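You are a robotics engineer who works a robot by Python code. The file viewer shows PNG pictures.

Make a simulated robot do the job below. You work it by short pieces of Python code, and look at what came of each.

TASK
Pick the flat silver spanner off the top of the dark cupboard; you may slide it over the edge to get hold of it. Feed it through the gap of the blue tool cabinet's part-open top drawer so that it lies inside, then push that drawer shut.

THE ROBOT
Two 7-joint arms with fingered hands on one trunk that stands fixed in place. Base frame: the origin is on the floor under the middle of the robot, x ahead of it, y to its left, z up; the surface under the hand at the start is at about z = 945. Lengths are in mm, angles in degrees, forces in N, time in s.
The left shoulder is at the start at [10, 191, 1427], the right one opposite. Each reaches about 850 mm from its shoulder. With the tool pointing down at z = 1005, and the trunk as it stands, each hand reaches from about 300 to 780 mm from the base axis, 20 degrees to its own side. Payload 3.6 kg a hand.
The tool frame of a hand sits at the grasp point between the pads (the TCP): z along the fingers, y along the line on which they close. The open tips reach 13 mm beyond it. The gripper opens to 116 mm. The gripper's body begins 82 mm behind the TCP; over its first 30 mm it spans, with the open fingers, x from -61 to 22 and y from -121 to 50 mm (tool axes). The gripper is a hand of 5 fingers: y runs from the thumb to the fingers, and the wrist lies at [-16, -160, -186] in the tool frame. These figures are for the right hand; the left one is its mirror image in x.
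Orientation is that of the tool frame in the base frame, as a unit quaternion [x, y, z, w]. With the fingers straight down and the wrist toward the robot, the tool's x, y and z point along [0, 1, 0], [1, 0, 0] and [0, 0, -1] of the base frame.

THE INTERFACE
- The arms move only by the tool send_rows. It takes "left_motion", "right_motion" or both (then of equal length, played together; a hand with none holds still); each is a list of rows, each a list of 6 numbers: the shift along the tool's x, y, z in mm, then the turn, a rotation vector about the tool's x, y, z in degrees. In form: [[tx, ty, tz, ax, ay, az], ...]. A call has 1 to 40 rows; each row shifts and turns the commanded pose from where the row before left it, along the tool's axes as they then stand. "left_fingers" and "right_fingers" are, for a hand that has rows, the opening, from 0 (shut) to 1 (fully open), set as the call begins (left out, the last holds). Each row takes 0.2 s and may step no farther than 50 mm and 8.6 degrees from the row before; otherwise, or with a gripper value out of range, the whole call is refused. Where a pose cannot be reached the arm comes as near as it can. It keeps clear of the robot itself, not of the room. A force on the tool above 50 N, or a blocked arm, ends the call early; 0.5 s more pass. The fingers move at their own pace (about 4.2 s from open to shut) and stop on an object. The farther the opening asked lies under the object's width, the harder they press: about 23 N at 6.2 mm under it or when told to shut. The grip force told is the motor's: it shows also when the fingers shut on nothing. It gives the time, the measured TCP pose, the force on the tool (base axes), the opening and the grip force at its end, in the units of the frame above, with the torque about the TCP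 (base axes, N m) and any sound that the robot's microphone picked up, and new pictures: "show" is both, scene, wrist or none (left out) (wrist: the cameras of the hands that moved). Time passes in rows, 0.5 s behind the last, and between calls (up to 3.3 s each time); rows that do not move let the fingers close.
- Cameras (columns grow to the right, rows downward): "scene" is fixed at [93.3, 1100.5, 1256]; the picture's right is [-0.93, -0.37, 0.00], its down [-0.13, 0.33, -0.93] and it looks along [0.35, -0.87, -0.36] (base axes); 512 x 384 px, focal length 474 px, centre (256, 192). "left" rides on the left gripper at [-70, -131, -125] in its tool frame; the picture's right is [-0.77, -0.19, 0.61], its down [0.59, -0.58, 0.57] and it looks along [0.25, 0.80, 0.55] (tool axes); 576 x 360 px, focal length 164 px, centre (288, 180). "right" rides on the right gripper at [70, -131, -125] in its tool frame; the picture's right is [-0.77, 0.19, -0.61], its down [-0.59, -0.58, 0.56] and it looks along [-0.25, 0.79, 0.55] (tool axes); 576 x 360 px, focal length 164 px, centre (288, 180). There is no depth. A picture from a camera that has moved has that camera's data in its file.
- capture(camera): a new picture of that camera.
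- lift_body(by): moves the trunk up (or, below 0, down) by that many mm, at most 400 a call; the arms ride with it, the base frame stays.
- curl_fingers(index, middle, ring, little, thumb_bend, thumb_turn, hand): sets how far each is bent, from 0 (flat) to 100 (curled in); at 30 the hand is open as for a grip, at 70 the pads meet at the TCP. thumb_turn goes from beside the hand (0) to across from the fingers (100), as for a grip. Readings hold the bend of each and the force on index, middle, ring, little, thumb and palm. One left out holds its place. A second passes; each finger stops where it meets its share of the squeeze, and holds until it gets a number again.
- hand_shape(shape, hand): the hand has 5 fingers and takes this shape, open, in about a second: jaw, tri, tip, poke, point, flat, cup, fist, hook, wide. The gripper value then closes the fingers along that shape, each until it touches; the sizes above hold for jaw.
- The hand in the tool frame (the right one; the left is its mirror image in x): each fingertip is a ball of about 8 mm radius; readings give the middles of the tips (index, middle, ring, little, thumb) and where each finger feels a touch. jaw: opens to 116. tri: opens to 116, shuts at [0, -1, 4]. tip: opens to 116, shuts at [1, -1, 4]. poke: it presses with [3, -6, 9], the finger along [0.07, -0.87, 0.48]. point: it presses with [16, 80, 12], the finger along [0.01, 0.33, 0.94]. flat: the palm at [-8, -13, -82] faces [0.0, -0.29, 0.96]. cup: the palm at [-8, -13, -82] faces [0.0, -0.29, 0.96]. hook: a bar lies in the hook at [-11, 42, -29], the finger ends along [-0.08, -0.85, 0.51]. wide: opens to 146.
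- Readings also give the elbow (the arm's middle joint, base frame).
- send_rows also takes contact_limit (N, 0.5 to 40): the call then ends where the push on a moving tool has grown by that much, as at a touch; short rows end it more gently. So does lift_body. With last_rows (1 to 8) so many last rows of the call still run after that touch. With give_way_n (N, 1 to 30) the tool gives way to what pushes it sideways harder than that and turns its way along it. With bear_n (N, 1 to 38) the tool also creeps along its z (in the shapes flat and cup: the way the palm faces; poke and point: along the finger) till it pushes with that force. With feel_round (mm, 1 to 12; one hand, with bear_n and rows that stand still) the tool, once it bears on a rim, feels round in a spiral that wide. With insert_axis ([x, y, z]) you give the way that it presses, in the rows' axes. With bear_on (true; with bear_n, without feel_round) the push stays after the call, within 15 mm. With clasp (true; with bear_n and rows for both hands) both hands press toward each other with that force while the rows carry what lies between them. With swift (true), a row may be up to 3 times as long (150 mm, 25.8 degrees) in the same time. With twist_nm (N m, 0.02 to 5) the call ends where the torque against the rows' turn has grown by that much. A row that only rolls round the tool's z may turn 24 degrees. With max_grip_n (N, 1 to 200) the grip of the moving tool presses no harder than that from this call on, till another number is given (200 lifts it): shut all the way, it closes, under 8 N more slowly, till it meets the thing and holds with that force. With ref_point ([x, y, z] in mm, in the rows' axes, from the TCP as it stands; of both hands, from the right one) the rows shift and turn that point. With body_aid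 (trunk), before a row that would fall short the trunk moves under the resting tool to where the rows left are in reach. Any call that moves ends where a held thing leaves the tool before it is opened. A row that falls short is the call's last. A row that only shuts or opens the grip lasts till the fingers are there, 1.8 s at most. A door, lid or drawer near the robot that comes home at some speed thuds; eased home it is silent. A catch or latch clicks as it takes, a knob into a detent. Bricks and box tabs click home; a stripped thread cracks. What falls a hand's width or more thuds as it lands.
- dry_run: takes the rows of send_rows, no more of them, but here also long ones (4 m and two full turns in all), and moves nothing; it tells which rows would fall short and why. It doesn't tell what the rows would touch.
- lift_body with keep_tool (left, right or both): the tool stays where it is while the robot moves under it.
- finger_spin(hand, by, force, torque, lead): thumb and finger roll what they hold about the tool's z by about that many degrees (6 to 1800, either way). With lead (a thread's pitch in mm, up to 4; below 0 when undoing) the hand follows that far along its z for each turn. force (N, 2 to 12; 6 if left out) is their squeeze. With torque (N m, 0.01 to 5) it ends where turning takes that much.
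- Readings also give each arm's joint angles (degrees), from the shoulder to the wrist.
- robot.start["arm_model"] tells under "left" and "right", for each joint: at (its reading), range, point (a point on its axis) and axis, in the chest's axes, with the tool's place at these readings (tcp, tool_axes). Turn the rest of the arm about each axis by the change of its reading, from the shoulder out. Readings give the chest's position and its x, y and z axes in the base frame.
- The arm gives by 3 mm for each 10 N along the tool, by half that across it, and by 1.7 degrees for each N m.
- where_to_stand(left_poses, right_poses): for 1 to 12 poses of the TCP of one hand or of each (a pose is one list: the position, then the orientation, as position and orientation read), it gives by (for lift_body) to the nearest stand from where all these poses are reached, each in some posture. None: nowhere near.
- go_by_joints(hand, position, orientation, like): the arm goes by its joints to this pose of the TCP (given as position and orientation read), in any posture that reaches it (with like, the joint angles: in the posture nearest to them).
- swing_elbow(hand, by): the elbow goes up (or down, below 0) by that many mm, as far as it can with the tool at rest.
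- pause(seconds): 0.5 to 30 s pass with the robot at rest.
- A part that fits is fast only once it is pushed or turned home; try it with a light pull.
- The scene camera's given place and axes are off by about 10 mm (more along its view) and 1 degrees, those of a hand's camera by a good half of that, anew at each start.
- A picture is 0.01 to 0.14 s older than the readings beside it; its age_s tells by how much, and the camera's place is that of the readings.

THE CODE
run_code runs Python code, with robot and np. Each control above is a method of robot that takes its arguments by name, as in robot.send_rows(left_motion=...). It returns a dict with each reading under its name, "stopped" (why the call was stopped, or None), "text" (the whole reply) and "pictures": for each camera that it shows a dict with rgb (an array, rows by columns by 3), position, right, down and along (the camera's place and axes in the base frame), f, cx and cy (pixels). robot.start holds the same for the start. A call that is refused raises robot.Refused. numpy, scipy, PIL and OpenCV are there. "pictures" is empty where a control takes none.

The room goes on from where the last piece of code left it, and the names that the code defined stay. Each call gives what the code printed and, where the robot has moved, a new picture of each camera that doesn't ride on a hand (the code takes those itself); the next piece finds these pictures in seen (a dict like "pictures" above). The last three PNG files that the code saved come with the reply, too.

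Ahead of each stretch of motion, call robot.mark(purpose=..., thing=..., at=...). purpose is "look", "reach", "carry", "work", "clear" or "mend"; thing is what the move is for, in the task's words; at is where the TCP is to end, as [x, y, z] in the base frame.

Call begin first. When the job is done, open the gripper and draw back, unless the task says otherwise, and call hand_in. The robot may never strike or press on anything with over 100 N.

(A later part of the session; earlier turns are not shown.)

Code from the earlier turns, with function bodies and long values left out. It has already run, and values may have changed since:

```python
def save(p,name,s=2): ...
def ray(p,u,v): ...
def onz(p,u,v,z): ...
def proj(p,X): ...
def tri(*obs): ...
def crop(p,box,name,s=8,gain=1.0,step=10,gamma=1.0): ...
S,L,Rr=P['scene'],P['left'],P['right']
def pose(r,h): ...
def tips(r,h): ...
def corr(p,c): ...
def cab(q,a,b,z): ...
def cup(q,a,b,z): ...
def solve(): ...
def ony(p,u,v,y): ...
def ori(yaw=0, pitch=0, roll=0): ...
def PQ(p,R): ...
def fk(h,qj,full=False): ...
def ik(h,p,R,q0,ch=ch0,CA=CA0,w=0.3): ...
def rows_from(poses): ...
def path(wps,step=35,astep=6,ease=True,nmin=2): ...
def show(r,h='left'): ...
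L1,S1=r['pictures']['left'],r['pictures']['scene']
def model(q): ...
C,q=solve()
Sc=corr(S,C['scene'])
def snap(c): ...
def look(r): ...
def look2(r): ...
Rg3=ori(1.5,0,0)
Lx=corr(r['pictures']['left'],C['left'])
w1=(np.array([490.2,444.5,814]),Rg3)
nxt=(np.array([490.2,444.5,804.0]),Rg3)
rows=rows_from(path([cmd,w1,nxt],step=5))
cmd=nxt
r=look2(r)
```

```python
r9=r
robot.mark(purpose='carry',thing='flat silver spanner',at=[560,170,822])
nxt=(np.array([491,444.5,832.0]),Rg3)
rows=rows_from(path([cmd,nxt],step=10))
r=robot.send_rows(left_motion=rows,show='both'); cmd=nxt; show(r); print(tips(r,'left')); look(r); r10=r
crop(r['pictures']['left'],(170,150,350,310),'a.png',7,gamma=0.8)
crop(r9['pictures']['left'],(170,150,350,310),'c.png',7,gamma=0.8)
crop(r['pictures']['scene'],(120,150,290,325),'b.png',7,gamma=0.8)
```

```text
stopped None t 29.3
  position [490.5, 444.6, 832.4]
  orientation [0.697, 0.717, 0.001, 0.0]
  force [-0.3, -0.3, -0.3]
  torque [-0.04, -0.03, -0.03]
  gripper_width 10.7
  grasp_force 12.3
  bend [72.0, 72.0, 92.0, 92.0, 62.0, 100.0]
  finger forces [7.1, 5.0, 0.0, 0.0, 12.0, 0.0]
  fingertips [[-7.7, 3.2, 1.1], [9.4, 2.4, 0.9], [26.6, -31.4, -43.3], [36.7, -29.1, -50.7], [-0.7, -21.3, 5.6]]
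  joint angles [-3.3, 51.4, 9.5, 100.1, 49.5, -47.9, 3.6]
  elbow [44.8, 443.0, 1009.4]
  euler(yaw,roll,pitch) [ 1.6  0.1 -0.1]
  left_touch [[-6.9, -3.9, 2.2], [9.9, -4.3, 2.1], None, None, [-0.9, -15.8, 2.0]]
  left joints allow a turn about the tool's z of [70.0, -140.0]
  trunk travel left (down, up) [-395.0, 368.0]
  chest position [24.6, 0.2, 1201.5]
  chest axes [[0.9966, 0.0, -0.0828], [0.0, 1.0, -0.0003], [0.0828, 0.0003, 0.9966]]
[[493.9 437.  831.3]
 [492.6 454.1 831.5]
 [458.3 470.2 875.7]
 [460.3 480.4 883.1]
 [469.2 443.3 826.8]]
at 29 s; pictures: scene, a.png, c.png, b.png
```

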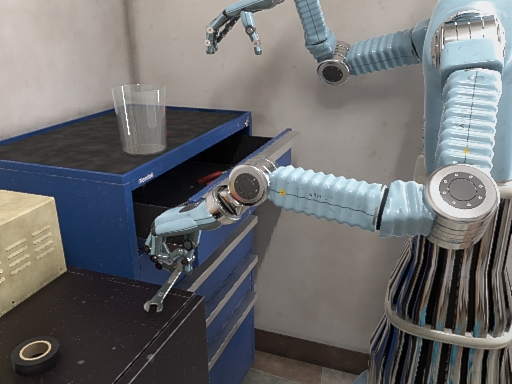

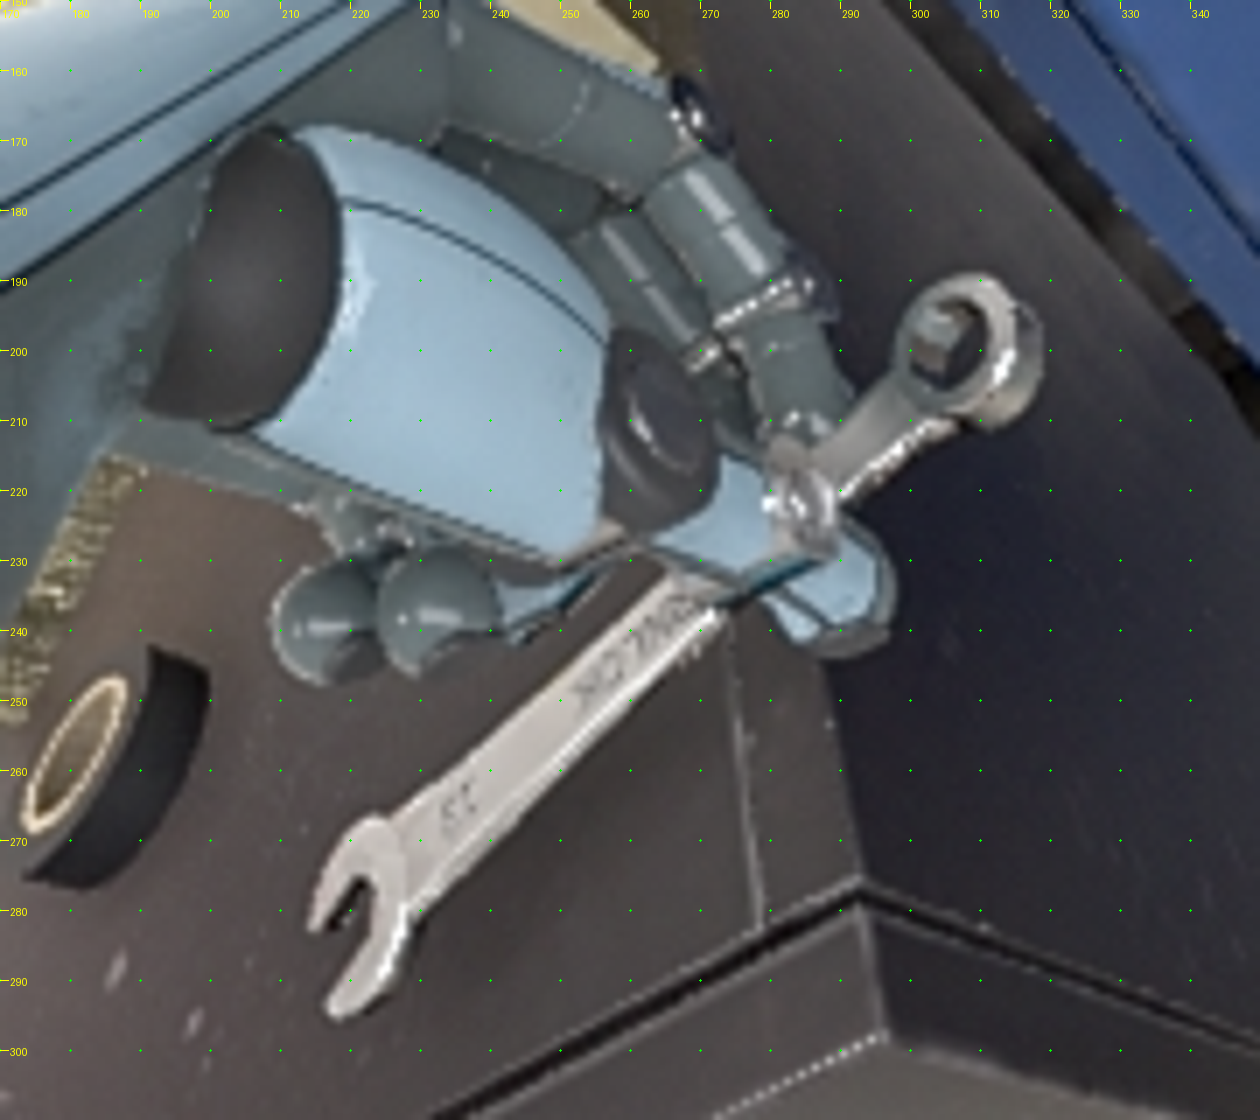

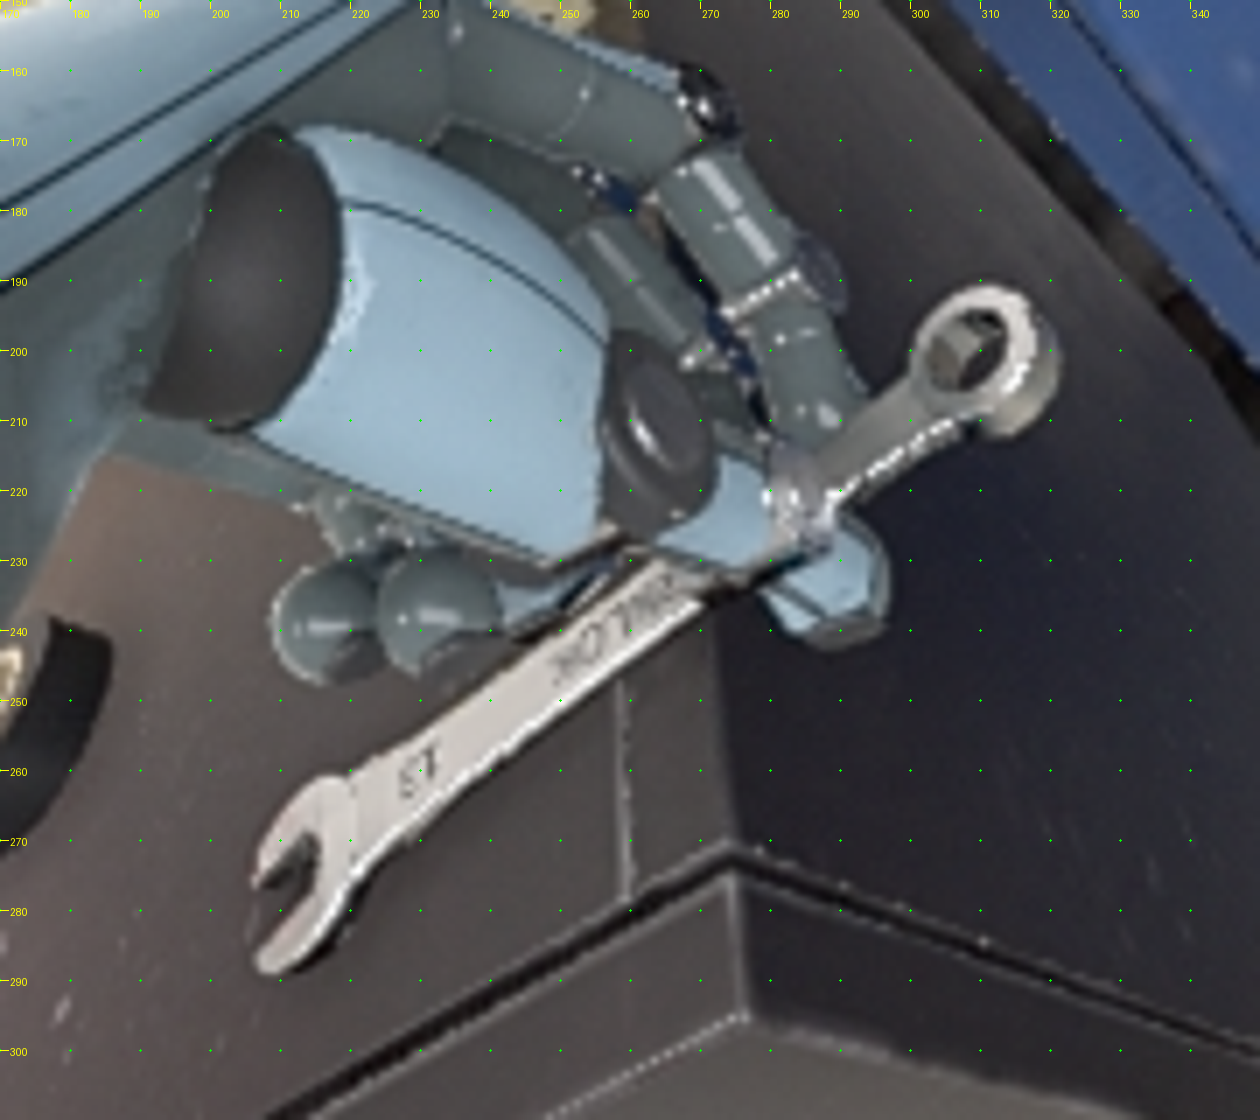

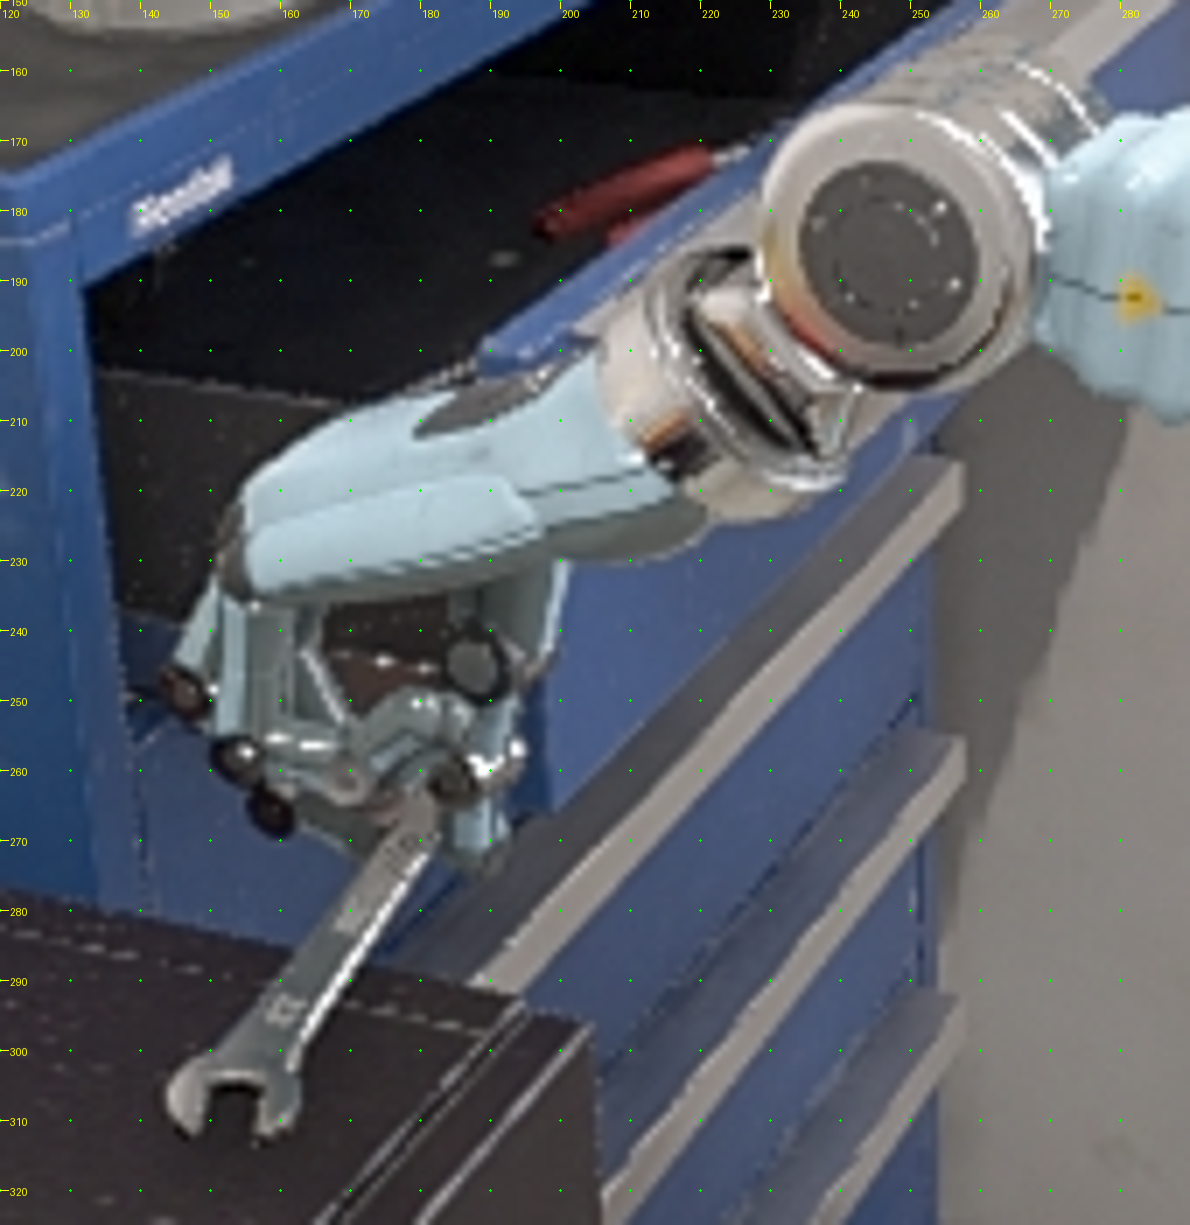

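```python
Lx=corr(r['pictures']['left'],C['left'])
X,res=tri((Lx,221.5,275.5),(Sc,153,304.5)); p,R=pose(r,'left'); print('throat',X,res,R.T@(X-p))
Rin=ori(0.5,24,0)
W=[cmd,([500,446,900],ori(1.3,6,0)),([530,435,965],ori(1,15,0)),([548,330,985],ori(0.5,22,0)),([548,215,975],Rin),([548,185,940],Rin),([552,185,860],Rin),([566,185,812],Rin)]
print(robot.dry_run(left_motion=rows_from(path(W,step=35)))['text'])
rows=rows_from(path(W[:3],step=28))
r=robot.send_rows(left_motion=rows,show='both'); cmd=(np.array(W[2][0],float),W[2][1]); show(r); r11=r
crop(r['pictures']['left'],(170,150,350,310),'a.png',7,gamma=0.8)
crop(r['pictures']['scene'],(90,50,270,260),'b.png',6,gamma=0.8)
```

```text
throat [471.6 554.2 823.2] [1.3 1.3] [110.1 -15.8   9.3]
every row is in reach
left fingertips at the last pose, as now bent (base frame): [[570.0, 178.0, 811.0], [569.0, 195.0, 811.0], [556.0, 211.0, 865.0], [561.0, 222.0, 871.0], [545.0, 184.0, 816.0]]
stopped None t 31.2
  position [532.0, 435.8, 965.9]
  orientation [0.693, 0.709, -0.093, -0.089]
  force [0.3, -0.1, -0.3]
  torque [-0.02, -0.01, -0.02]
  gripper_width 10.7
  grasp_force 11.9
  bend [72.0, 72.0, 92.0, 92.0, 62.0, 100.0]
  finger forces [6.9, 5.1, 0.1, 0.0, 12.0, 0.0]
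  fingertips [[-7.7, 3.2, 1.1], [9.4, 2.4, 0.9], [26.6, -31.4, -43.3], [36.7, -29.1, -50.7], [-0.7, -21.3, 5.6]]
  joint angles [22.8, 66.3, 2.4, 94.4, 61.9, -78.3, 11.1]
  elbow [150.0, 468.9, 1093.8]
  euler(yaw,roll,pitch) [ 1.3 -0.2 14.8]
  left_touch [[-6.5, -3.3, 0.6], [10.1, -4.2, 1.6], None, None, [-1.3, -16.3, 1.5]]
  left joints allow a turn about the tool's z of [60.0, -120.0]
  trunk travel left (down, up) [-395.0, 368.0]
  chest position [24.6, 0.4, 1201.5]
  chest axes [[0.9966, -0.0001, -0.0828], [0.0001, 1.0, -0.0005], [0.0828, 0.0004, 0.9966]]
at 31 s; pictures: scene, a.png, b.png
```

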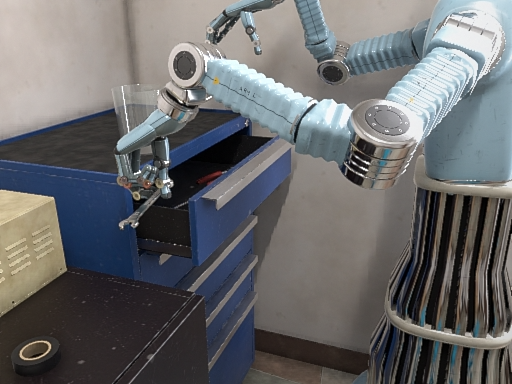

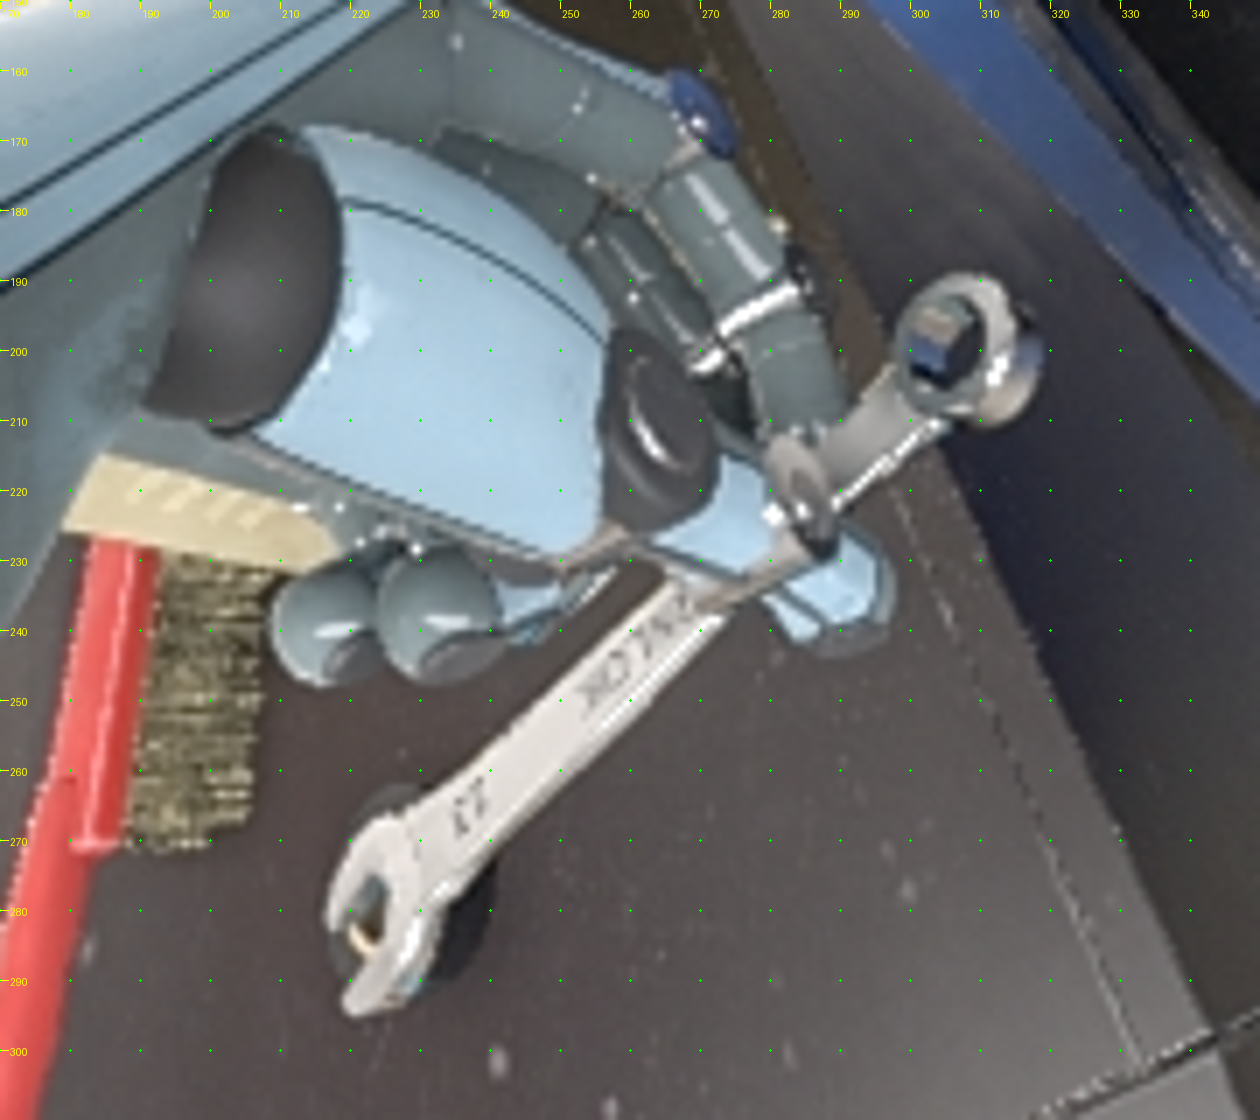

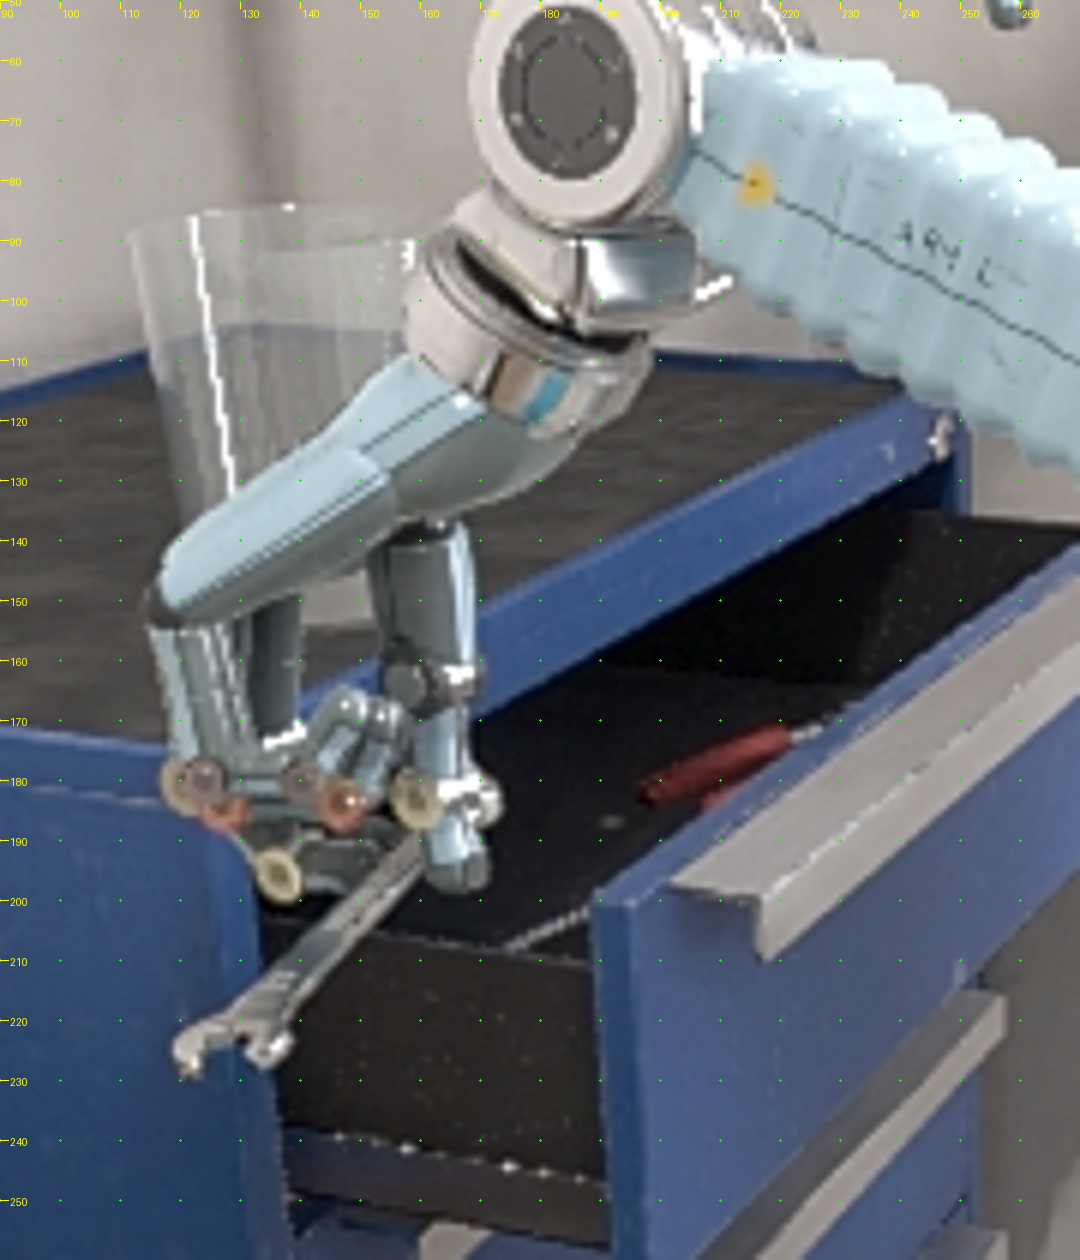

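```python
p,R=pose(r,'left')
def ontx(cam,u,v,x):
    o,d=ray(cam,u,v); o=R.T@(o-p); d=R.T@d; return o+d*(x-o[0])/d[0]
for n,a in {'PIP':(121,181,19),'DIP':(136.5,195.5,18),'MCPfront':(114,150,52),'tIP':(165,183.5,0),'tMCP':(162,164,-5),'tMCPback':(170,163,-18),'under':(178,130,0),'fl1':(193,117,0),'fl2':(199,108,0),'fl3':(206,100,0),'ttip':(166,197.5,0)}.items(): print(n,ontx(Sc,*a))
print([proj(Sc,t) for t in tips(r,'left')])
Lx=corr(r['pictures']['left'],C['left'])
X,res=tri((Lx,223.5,275.3),(Sc,127.5,221.5)); print('throat',res,R.T@(X-p))
circ={'ttip':(-21,6,11),'tIP':(-24,-16,13),'tMCP':(-38,-47,18),'tbase':(-42,-80,16),'u1':(-85,-105,10),'u2':(-110,-118,11),'u3':(-128,-125,12),'cam':(-131,-125,22),'MCP':(13,-88,14),'PIP':(37,-36,11),'DIP':(21,-8,10),'tip':(3,1,9),'back':(-25,-108,12)}
def clear(p,R,circ=circ):
    out={}
    for nm,(x0,x1,z0,z1) in {'front':(454,504,787,929),'cab':(628,900,931,970),'floor':(400,900,700,800)}.items():
        ds={}
        for k,(y,z,rr) in circ.items():
            X=np.array(p)+R@[0,y,z]; ds[k]=np.hypot(max(x0-X[0],0,X[0]-x1),max(z0-X[2],0,X[2]-z1))-rr
        k=min(ds,key=ds.get); out[nm]=(k,round(float(ds[k]),1))
    return out
Rin=ori(-1.5,22,0); Rbot=ori(-1.5,25,0)
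W=[cmd,([548,330,985],ori(0,20,0)),([551,215,978],Rin),([552,185,940],Rin),([555,185,870],Rin),([564,185,835],ori(-1.5,24,0)),([574,185,812],Rbot)]
for a,b in path(W,step=20,ease=False): print(a,clear(a,b))
```

```text
PIP [ 19.   42.8 -33.1]
DIP [18.  22.  -2.7]
MCPfront [ 52.    8.3 -92.5]
tIP [  0.  -29.8 -11. ]
tMCP [ -5.  -32.8 -44.6]
tMCPback [-18.  -40.3 -41.3]
under [  0.  -86.2 -95.8]
fl1 [   0.  -120.  -110.8]
fl2 [   0.  -134.9 -122.4]
fl3 [   0.  -150.7 -131.8]
ttip [  0.  -22.8  14. ]
[array([153.8, 191.1]), array([149. , 194.2]), array([151.8, 170.3]), array([146. , 168.1]), array([164., 193.])]
throat [0.2 0.2] [106.9 -15.7  13.1]
[530. 435. 965.] {'front': ('ttip', 24.9), 'cab': ('PIP', 45.7), 'floor': ('ttip', 153.6)}
[534.4 416.6 970.6] {'front': ('ttip', 31.5), 'cab': ('PIP', 43.3), 'floor': ('ttip', 159.6)}
[538.5 398.1 975.6] {'front': ('ttip', 37.6), 'cab': ('PIP', 41.6), 'floor': ('tip', 164.8)}
[542.2 379.6 979.8] {'front': ('ttip', 43.0), 'cab': ('PIP', 40.5), 'floor': ('tip', 168.9)}
[545.1 360.9 982.9] {'front': ('ttip', 47.2), 'cab': ('PIP', 39.6), 'floor': ('tip', 172.0)}
[547.2 342.1 984.7] {'front': ('ttip', 49.9), 'cab': ('PIP', 38.7), 'floor': ('tip', 173.7)}
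[548.3 323.2 985. ] {'front': ('ttip', 50.8), 'cab': ('PIP', 37.6), 'floor': ('tip', 174.0)}
[549.  303.1 984.7] {'front': ('ttip', 50.9), 'cab': ('PIP', 36.6), 'floor': ('tip', 173.7)}
[549.5 282.3 984. ] {'front': ('ttip', 50.6), 'cab': ('PIP', 35.5), 'floor': ('tip', 173.0)}
[550.  261.8 982.9] {'front': ('ttip', 49.9), 'cab': ('PIP', 34.1), 'floor': ('tip', 171.9)}
[550.4 242.3 981.4] {'front': ('ttip', 48.8), 'cab': ('PIP', 32.5), 'floor': ('tip', 170.4)}
[550.7 224.8 979.5] {'front': ('ttip', 47.3), 'cab': ('PIP', 30.5), 'floor': ('tip', 168.4)}
[551.1 209.6 976. ] {'front': ('ttip', 44.5), 'cab': ('PIP', 27.7), 'floor': ('tip', 165.0)}
[551.5 194.2 961.8] {'front': ('ttip', 32.5), 'cab': ('PIP', 19.9), 'floor': ('tip', 150.7)}
[551.9 185.2 942.9] {'front': ('ttip', 19.8), 'cab': ('PIP', 17.3), 'floor': ('tip', 131.8)}
[552.4 185.  925.1] {'front': ('ttip', 15.7), 'cab': ('PIP', 16.8), 'floor': ('tip', 114.1)}
[553.1 185.  905.7] {'front': ('ttip', 16.3), 'cab': ('PIP', 16.8), 'floor': ('tip', 94.7)}
[553.9 185.  885.8] {'front': ('ttip', 17.2), 'cab': ('MCP', 15.0), 'floor': ('tip', 74.7)}
[555.4 185.  866.5] {'front': ('tMCP', 16.0), 'cab': ('MCP', 13.4), 'floor': ('tip', 55.4)}
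[559.8 185.  847.7] {'front': ('tMCP', 21.5), 'cab': ('MCP', 8.8), 'floor': ('tip', 36.6)}
[566.  185.  829.5] {'front': ('tMCP', 28.6), 'cab': ('MCP', 16.1), 'floor': ('DIP', 18.2)}
[574. 185. 812.] {'front': ('cam', 29.8), 'cab': ('back', 20.8), 'floor': ('DIP', 0.4)}
at 31 s; pictures: none, as the robot has not moved
```

```python
circ.update(PIP=(42,-33,10),DIP=(22,-3,9.5),tIP=(-27,-13,13))
print('sdtip',tri((corr(L1,C['left']),538,101),(corr(Rr,C['right']),147,226.5),(corr(L,C['left']),379.5,146.5)))
Rin=ori(-1.5,20,0)
W=[cmd,([548,330,980],ori(0,19,0)),([552,220,972],Rin),([553,185,935],Rin),([556,185,870],Rin),([568,185,832],Rin)]
pp=path(W[:4],step=36)[:-1]
full=path(W,step=1,ease=False)
# time the path: quick over the top, slower inside the gap
s=np.r_[0,np.cumsum([np.linalg.norm(b[0]-a[0]) for a,b in zip(full[:-1],full[1:])])]
steps=np.array([10,24,36,40,40,40,36,30,24,20,18,17,16,14,12,9,6.]); ss=np.r_[0,np.cumsum(steps)]/steps.sum()*s[-1]
pp=[full[min(len(full)-1,int(np.searchsorted(s,a-1e-6)))] for a in ss]
for a,b in pp[7:]: print(a,clear(a,b))
rows=rows_from(pp); d=robot.dry_run(left_motion=rows); print(d['text'][:60])
if d['text'].startswith('every'):
    r=robot.send_rows(left_motion=rows,show='both'); cmd=pp[-1]; show(r); r12=r
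    crop(r['pictures']['left'],(130,80,450,360),'a.png',4,gamma=0.7,step=20)
    crop(snap('right'),(0,40,330,360),'b.png',4,gamma=0.7,step=20)
    crop(r['pictures']['scene'],(120,70,300,260),'c.png',6,gamma=0.8)
```

```text
sdtip (array([649.4,  86.8, 804.4]), array([0.8, 0.9, 1.5]))
[552.  220.8 972.2] {'front': ('ttip', 40.8), 'cab': ('PIP', 21.5), 'floor': ('DIP', 158.0)}
[552.5 196.2 956.6] {'front': ('ttip', 28.6), 'cab': ('PIP', 15.0), 'floor': ('DIP', 142.4)}
[552.9 185.2 937.6] {'front': ('ttip', 18.0), 'cab': ('PIP', 14.3), 'floor': ('DIP', 123.4)}
[553.5 185.  917.5] {'front': ('ttip', 16.8), 'cab': ('PIP', 13.7), 'floor': ('DIP', 103.3)}
[554.1 185.  901.1] {'front': ('tIP', 16.2), 'cab': ('PIP', 16.7), 'floor': ('DIP', 86.9)}
[555.  185.  884.3] {'front': ('tMCP', 15.7), 'cab': ('MCP', 16.7), 'floor': ('DIP', 70.1)}
[556.1 185.  869.2] {'front': ('tMCP', 14.5), 'cab': ('MCP', 15.6), 'floor': ('DIP', 54.9)}
[558.9 185.  855.6] {'front': ('tMCP', 17.2), 'cab': ('MCP', 12.8), 'floor': ('DIP', 41.4)}
[562.5 185.  845.2] {'front': ('tMCP', 20.9), 'cab': ('MCP', 10.4), 'floor': ('DIP', 31.0)}
[566.  185.  836.7] {'front': ('tMCP', 24.4), 'cab': ('MCP', 11.4), 'floor': ('DIP', 22.5)}
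[568. 185. 832.] {'front': ('tMCP', 26.4), 'cab': ('MCP', 13.3), 'floor': ('DIP', 17.8)}
every row is in reach
left fingertips at the last pose, as n
stopped None t 34.9
  position [568.9, 185.4, 830.5]
  orientation [0.705, 0.687, -0.123, -0.125]
  force [-0.2, -0.2, -0.7]
  torque [-0.04, -0.04, 0.0]
  gripper_width 10.7
  grasp_force 12.2
  bend [72.0, 72.0, 92.0, 92.0, 62.0, 100.0]
  finger forces [6.9, 5.3, 0.0, 0.0, 12.2, 0.0]
  fingertips [[-7.7, 3.2, 1.1], [9.4, 2.4, 0.9], [26.6, -31.4, -43.3], [36.7, -29.1, -50.7], [-0.7, -21.3, 5.6]]
  joint angles [38.4, 40.8, -30.0, 95.0, 36.0, -79.7, 36.3]
  elbow [245.1, 364.2, 1019.0]
  euler(yaw,roll,pitch) [-1.5 -0.1 20.2]
  left_touch [[-7.6, -3.0, 1.6], [10.4, -4.5, 2.4], None, None, [-1.3, -16.2, 2.1]]
  left joints allow a turn about the tool's z of [70.0, -80.0]
  trunk travel left (down, up) [-395.0, 368.0]
  chest position [23.6, -0.1, 1202.6]
  chest axes [[0.9966, 0.0, -0.0829], [0.0, 1.0, -0.0001], [0.0829, 0.0001, 0.9966]]
at 35 s; pictures: scene, a.png, b.png, c.png
```

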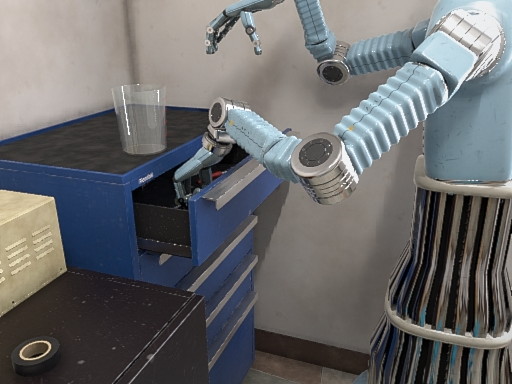

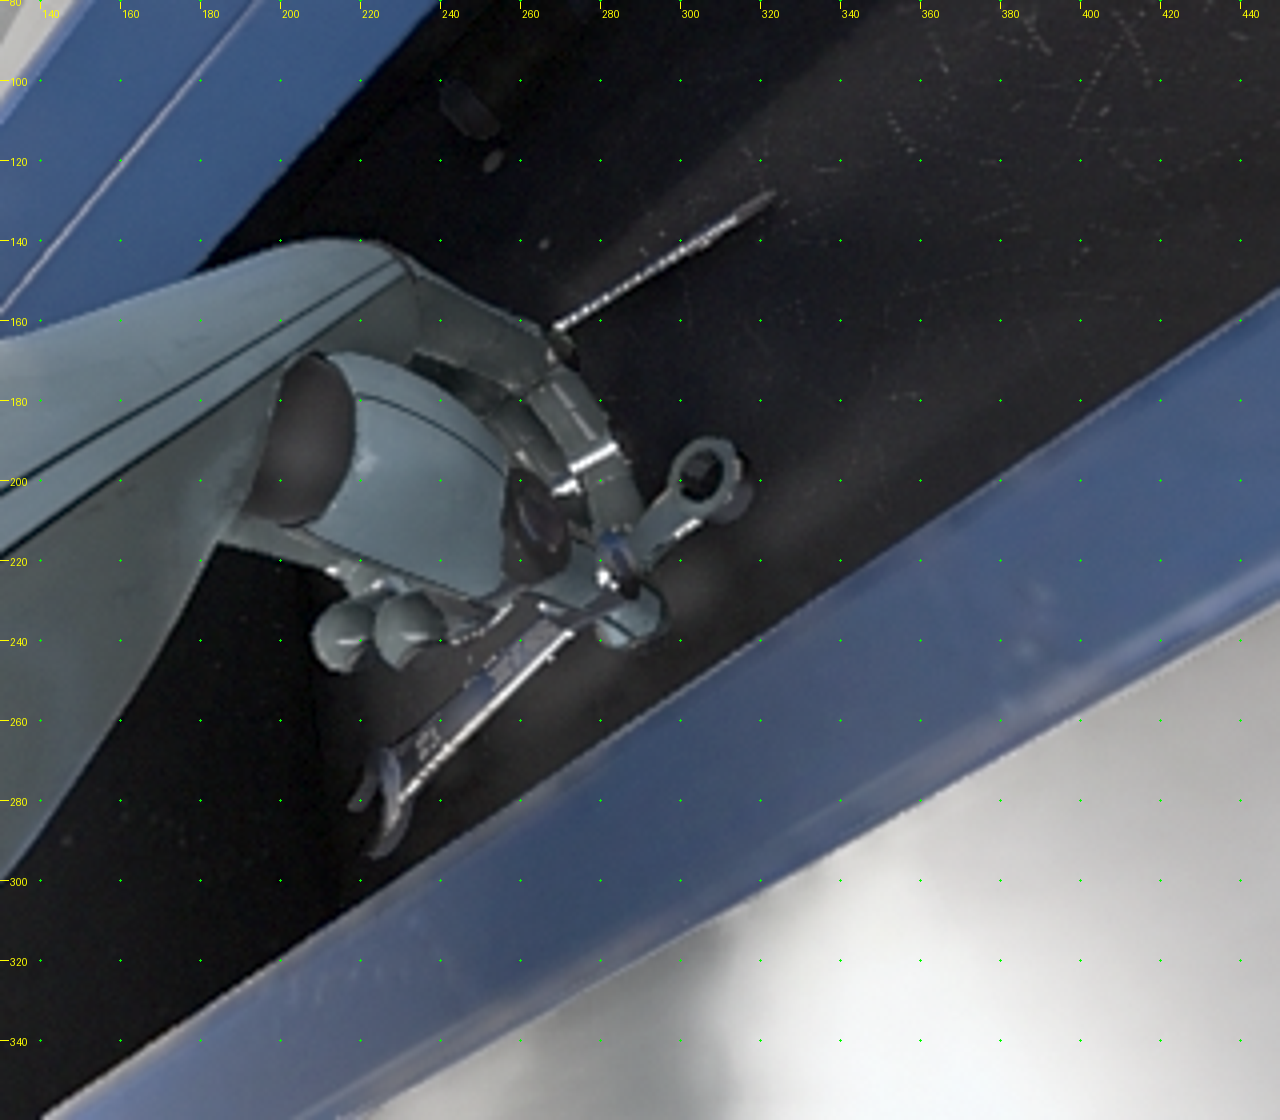

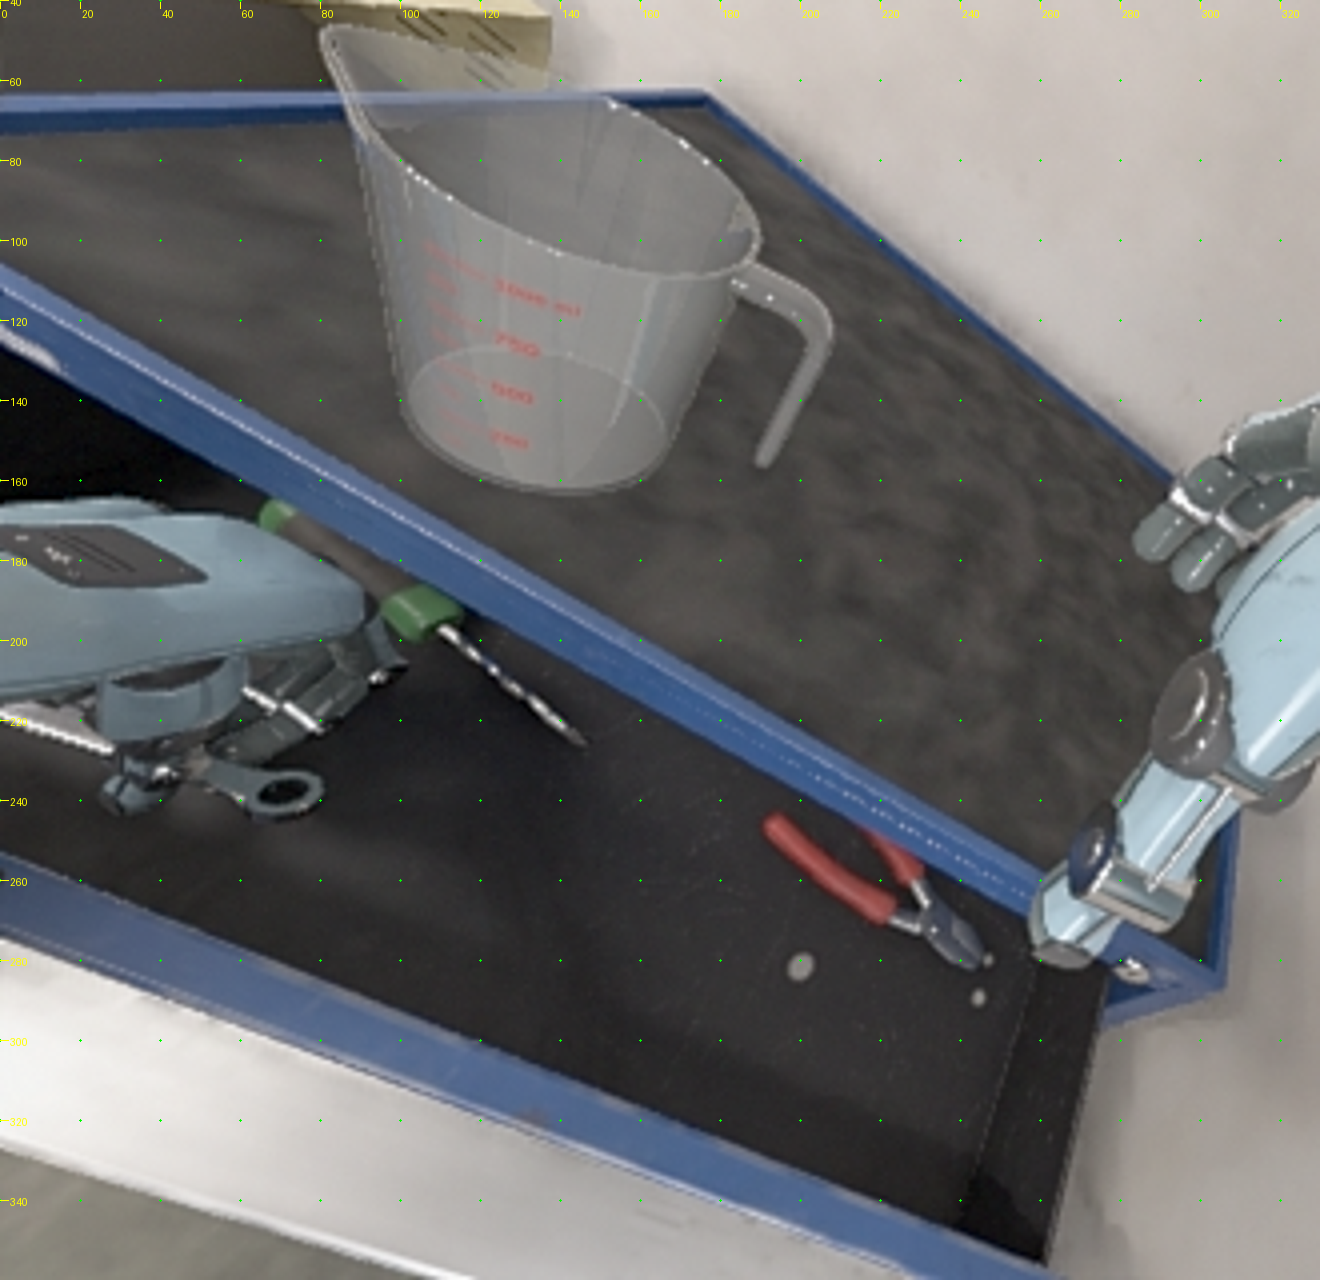

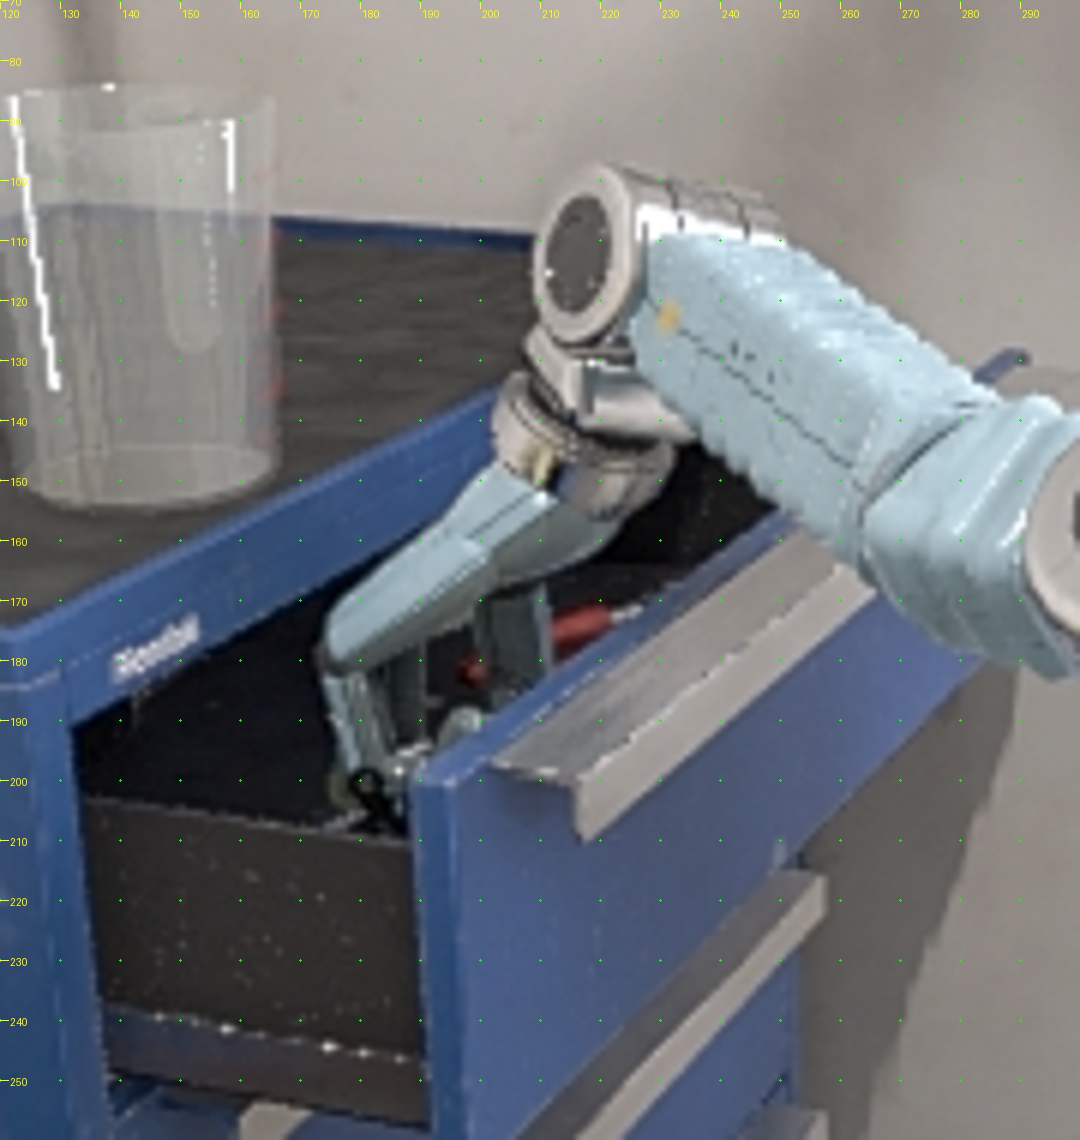

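```python
nxt=(np.array([572,185,802.]),Rin)
pp=path([cmd,nxt],step=3,ease=False)
r=robot.send_rows(left_motion=rows_from(pp),contact_limit=2.5,show='both'); show(r); r13=r
crop(r['pictures']['left'],(130,80,450,360),'a.png',4,gamma=0.7,step=20)
print(clear(*pose(r,'left')))
```

```text
stopped stopped in row 9 (left hand): the force on the tool changed by as much as was asked; the commanded pose now lies on the row's line, as far along as the tool got t 37.2
  position [571.5, 185.1, 816.0]
  orientation [0.705, 0.688, -0.12, -0.123]
  force [-1.9, 0.6, 3.2]
  torque [0.03, -0.1, 0.04]
  gripper_width 11.0
  grasp_force 10.6
  bend [71.0, 71.0, 92.0, 92.0, 62.0, 100.0]
  finger forces [5.7, 6.4, 0.0, 0.1, 8.5, 0.0]
  fingertips [[-8.8, 5.1, 2.9], [11.5, 5.7, 2.4], [26.6, -31.4, -43.3], [36.7, -29.1, -50.7], [-0.6, -19.3, 6.1]]
  joint angles [37.7, 39.7, -30.8, 92.8, 34.5, -77.1, 35.8]
  elbow [240.9, 358.8, 1012.6]
  euler(yaw,roll,pitch) [-1.4  0.  19.8]
  left_touch [[-9.0, 0.5, 2.6], [11.0, 32.3, 6.2], None, None, [-0.6, -12.8, 4.2]]
  left joints allow a turn about the tool's z of [70.0, -80.0]
  trunk travel left (down, up) [-395.0, 368.0]
  chest position [24.3, -0.2, 1202.2]
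  chest axes [[0.9966, -0.0001, -0.0824], [0.0001, 1.0, 0.0002], [0.0824, -0.0002, 0.9966]]
  stopped in row 9 (left hand) the force on the tool changed by as much as was asked; the commanded pose now lies on the row's line, as far along as the tool got
{'front': ('u1', 17.3), 'cab': ('MCP', 25.4), 'floor': ('DIP', 1.9)}
at 37 s; pictures: scene, a.png
```

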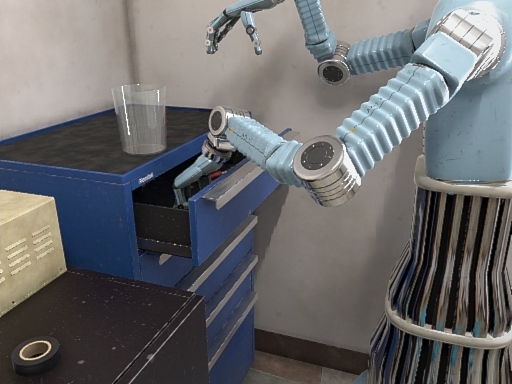

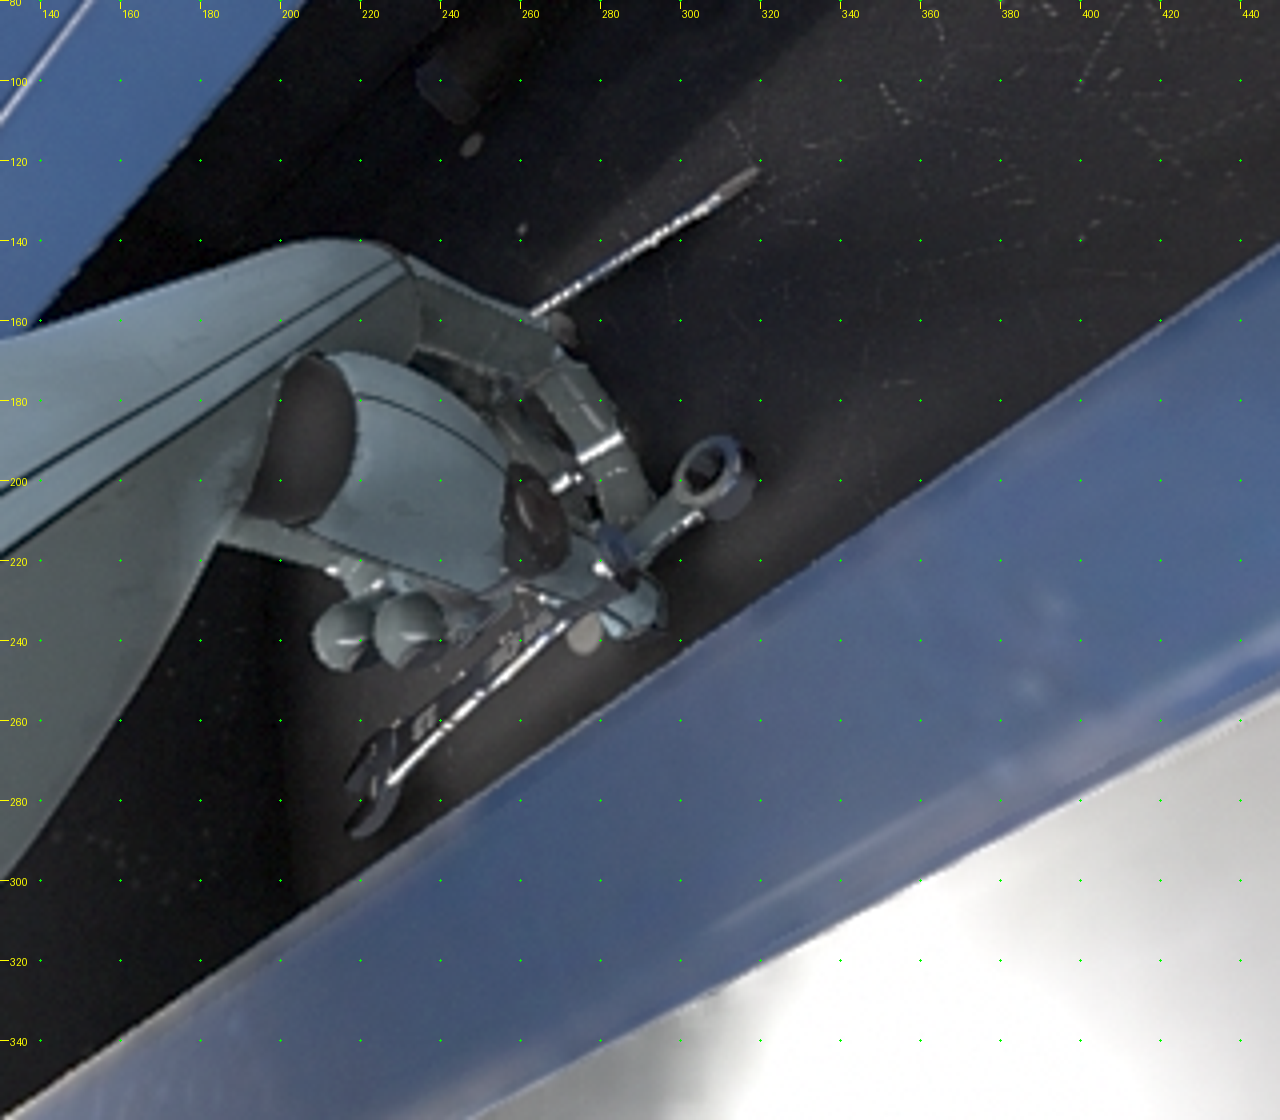

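```python
robot.mark(purpose='clear',thing='flat silver spanner',at=[562,185,960])
r=robot.curl_fingers(hand='left',thumb_bend=54); show(r); r14=r
Lp=snap('left'); crop(Lp,(130,80,450,360),'a.png',4,gamma=0.6,step=20)
Rp=snap('right'); crop(Rp,(0,140,200,300),'b.png',6,gamma=0.6,step=20)
```

```text
stopped None t 38.5
  position [571.9, 184.7, 813.3]
  orientation [0.705, 0.688, -0.12, -0.124]
  force [-1.7, -1.1, 1.7]
  torque [0.0, -0.03, -0.04]
  gripper_width 13.1
  grasp_force 0.7
  bend [72.0, 72.0, 92.0, 92.0, 61.0, 100.0]
  finger forces [0.0, 1.7, 0.0, 0.1, 0.0, 0.0]
  fingertips [[-7.6, 4.0, 2.0], [10.4, 3.9, 1.8], [26.6, -31.4, -43.3], [36.7, -29.1, -50.7], [-0.5, -23.2, 4.8]]
  joint angles [37.7, 39.7, -30.9, 92.6, 34.6, -77.1, 35.7]
  elbow [244.8, 356.3, 1010.2]
  euler(yaw,roll,pitch) [-1.4  0.1 19.9]
  left_mean force [-0.09, -0.16, 0.68]
  left_touch [None, [8.9, 31.2, 5.7], None, None, None]
  trunk travel left (down, up) [-395.0, 368.0]
  chest position [24.6, 0.0, 1202.2]
  chest axes [[0.9966, 0.0, -0.0826], [0.0, 1.0, 0.0], [0.0826, 0.0, 0.9966]]
at 38 s; pictures: scene, a.png, b.png
```

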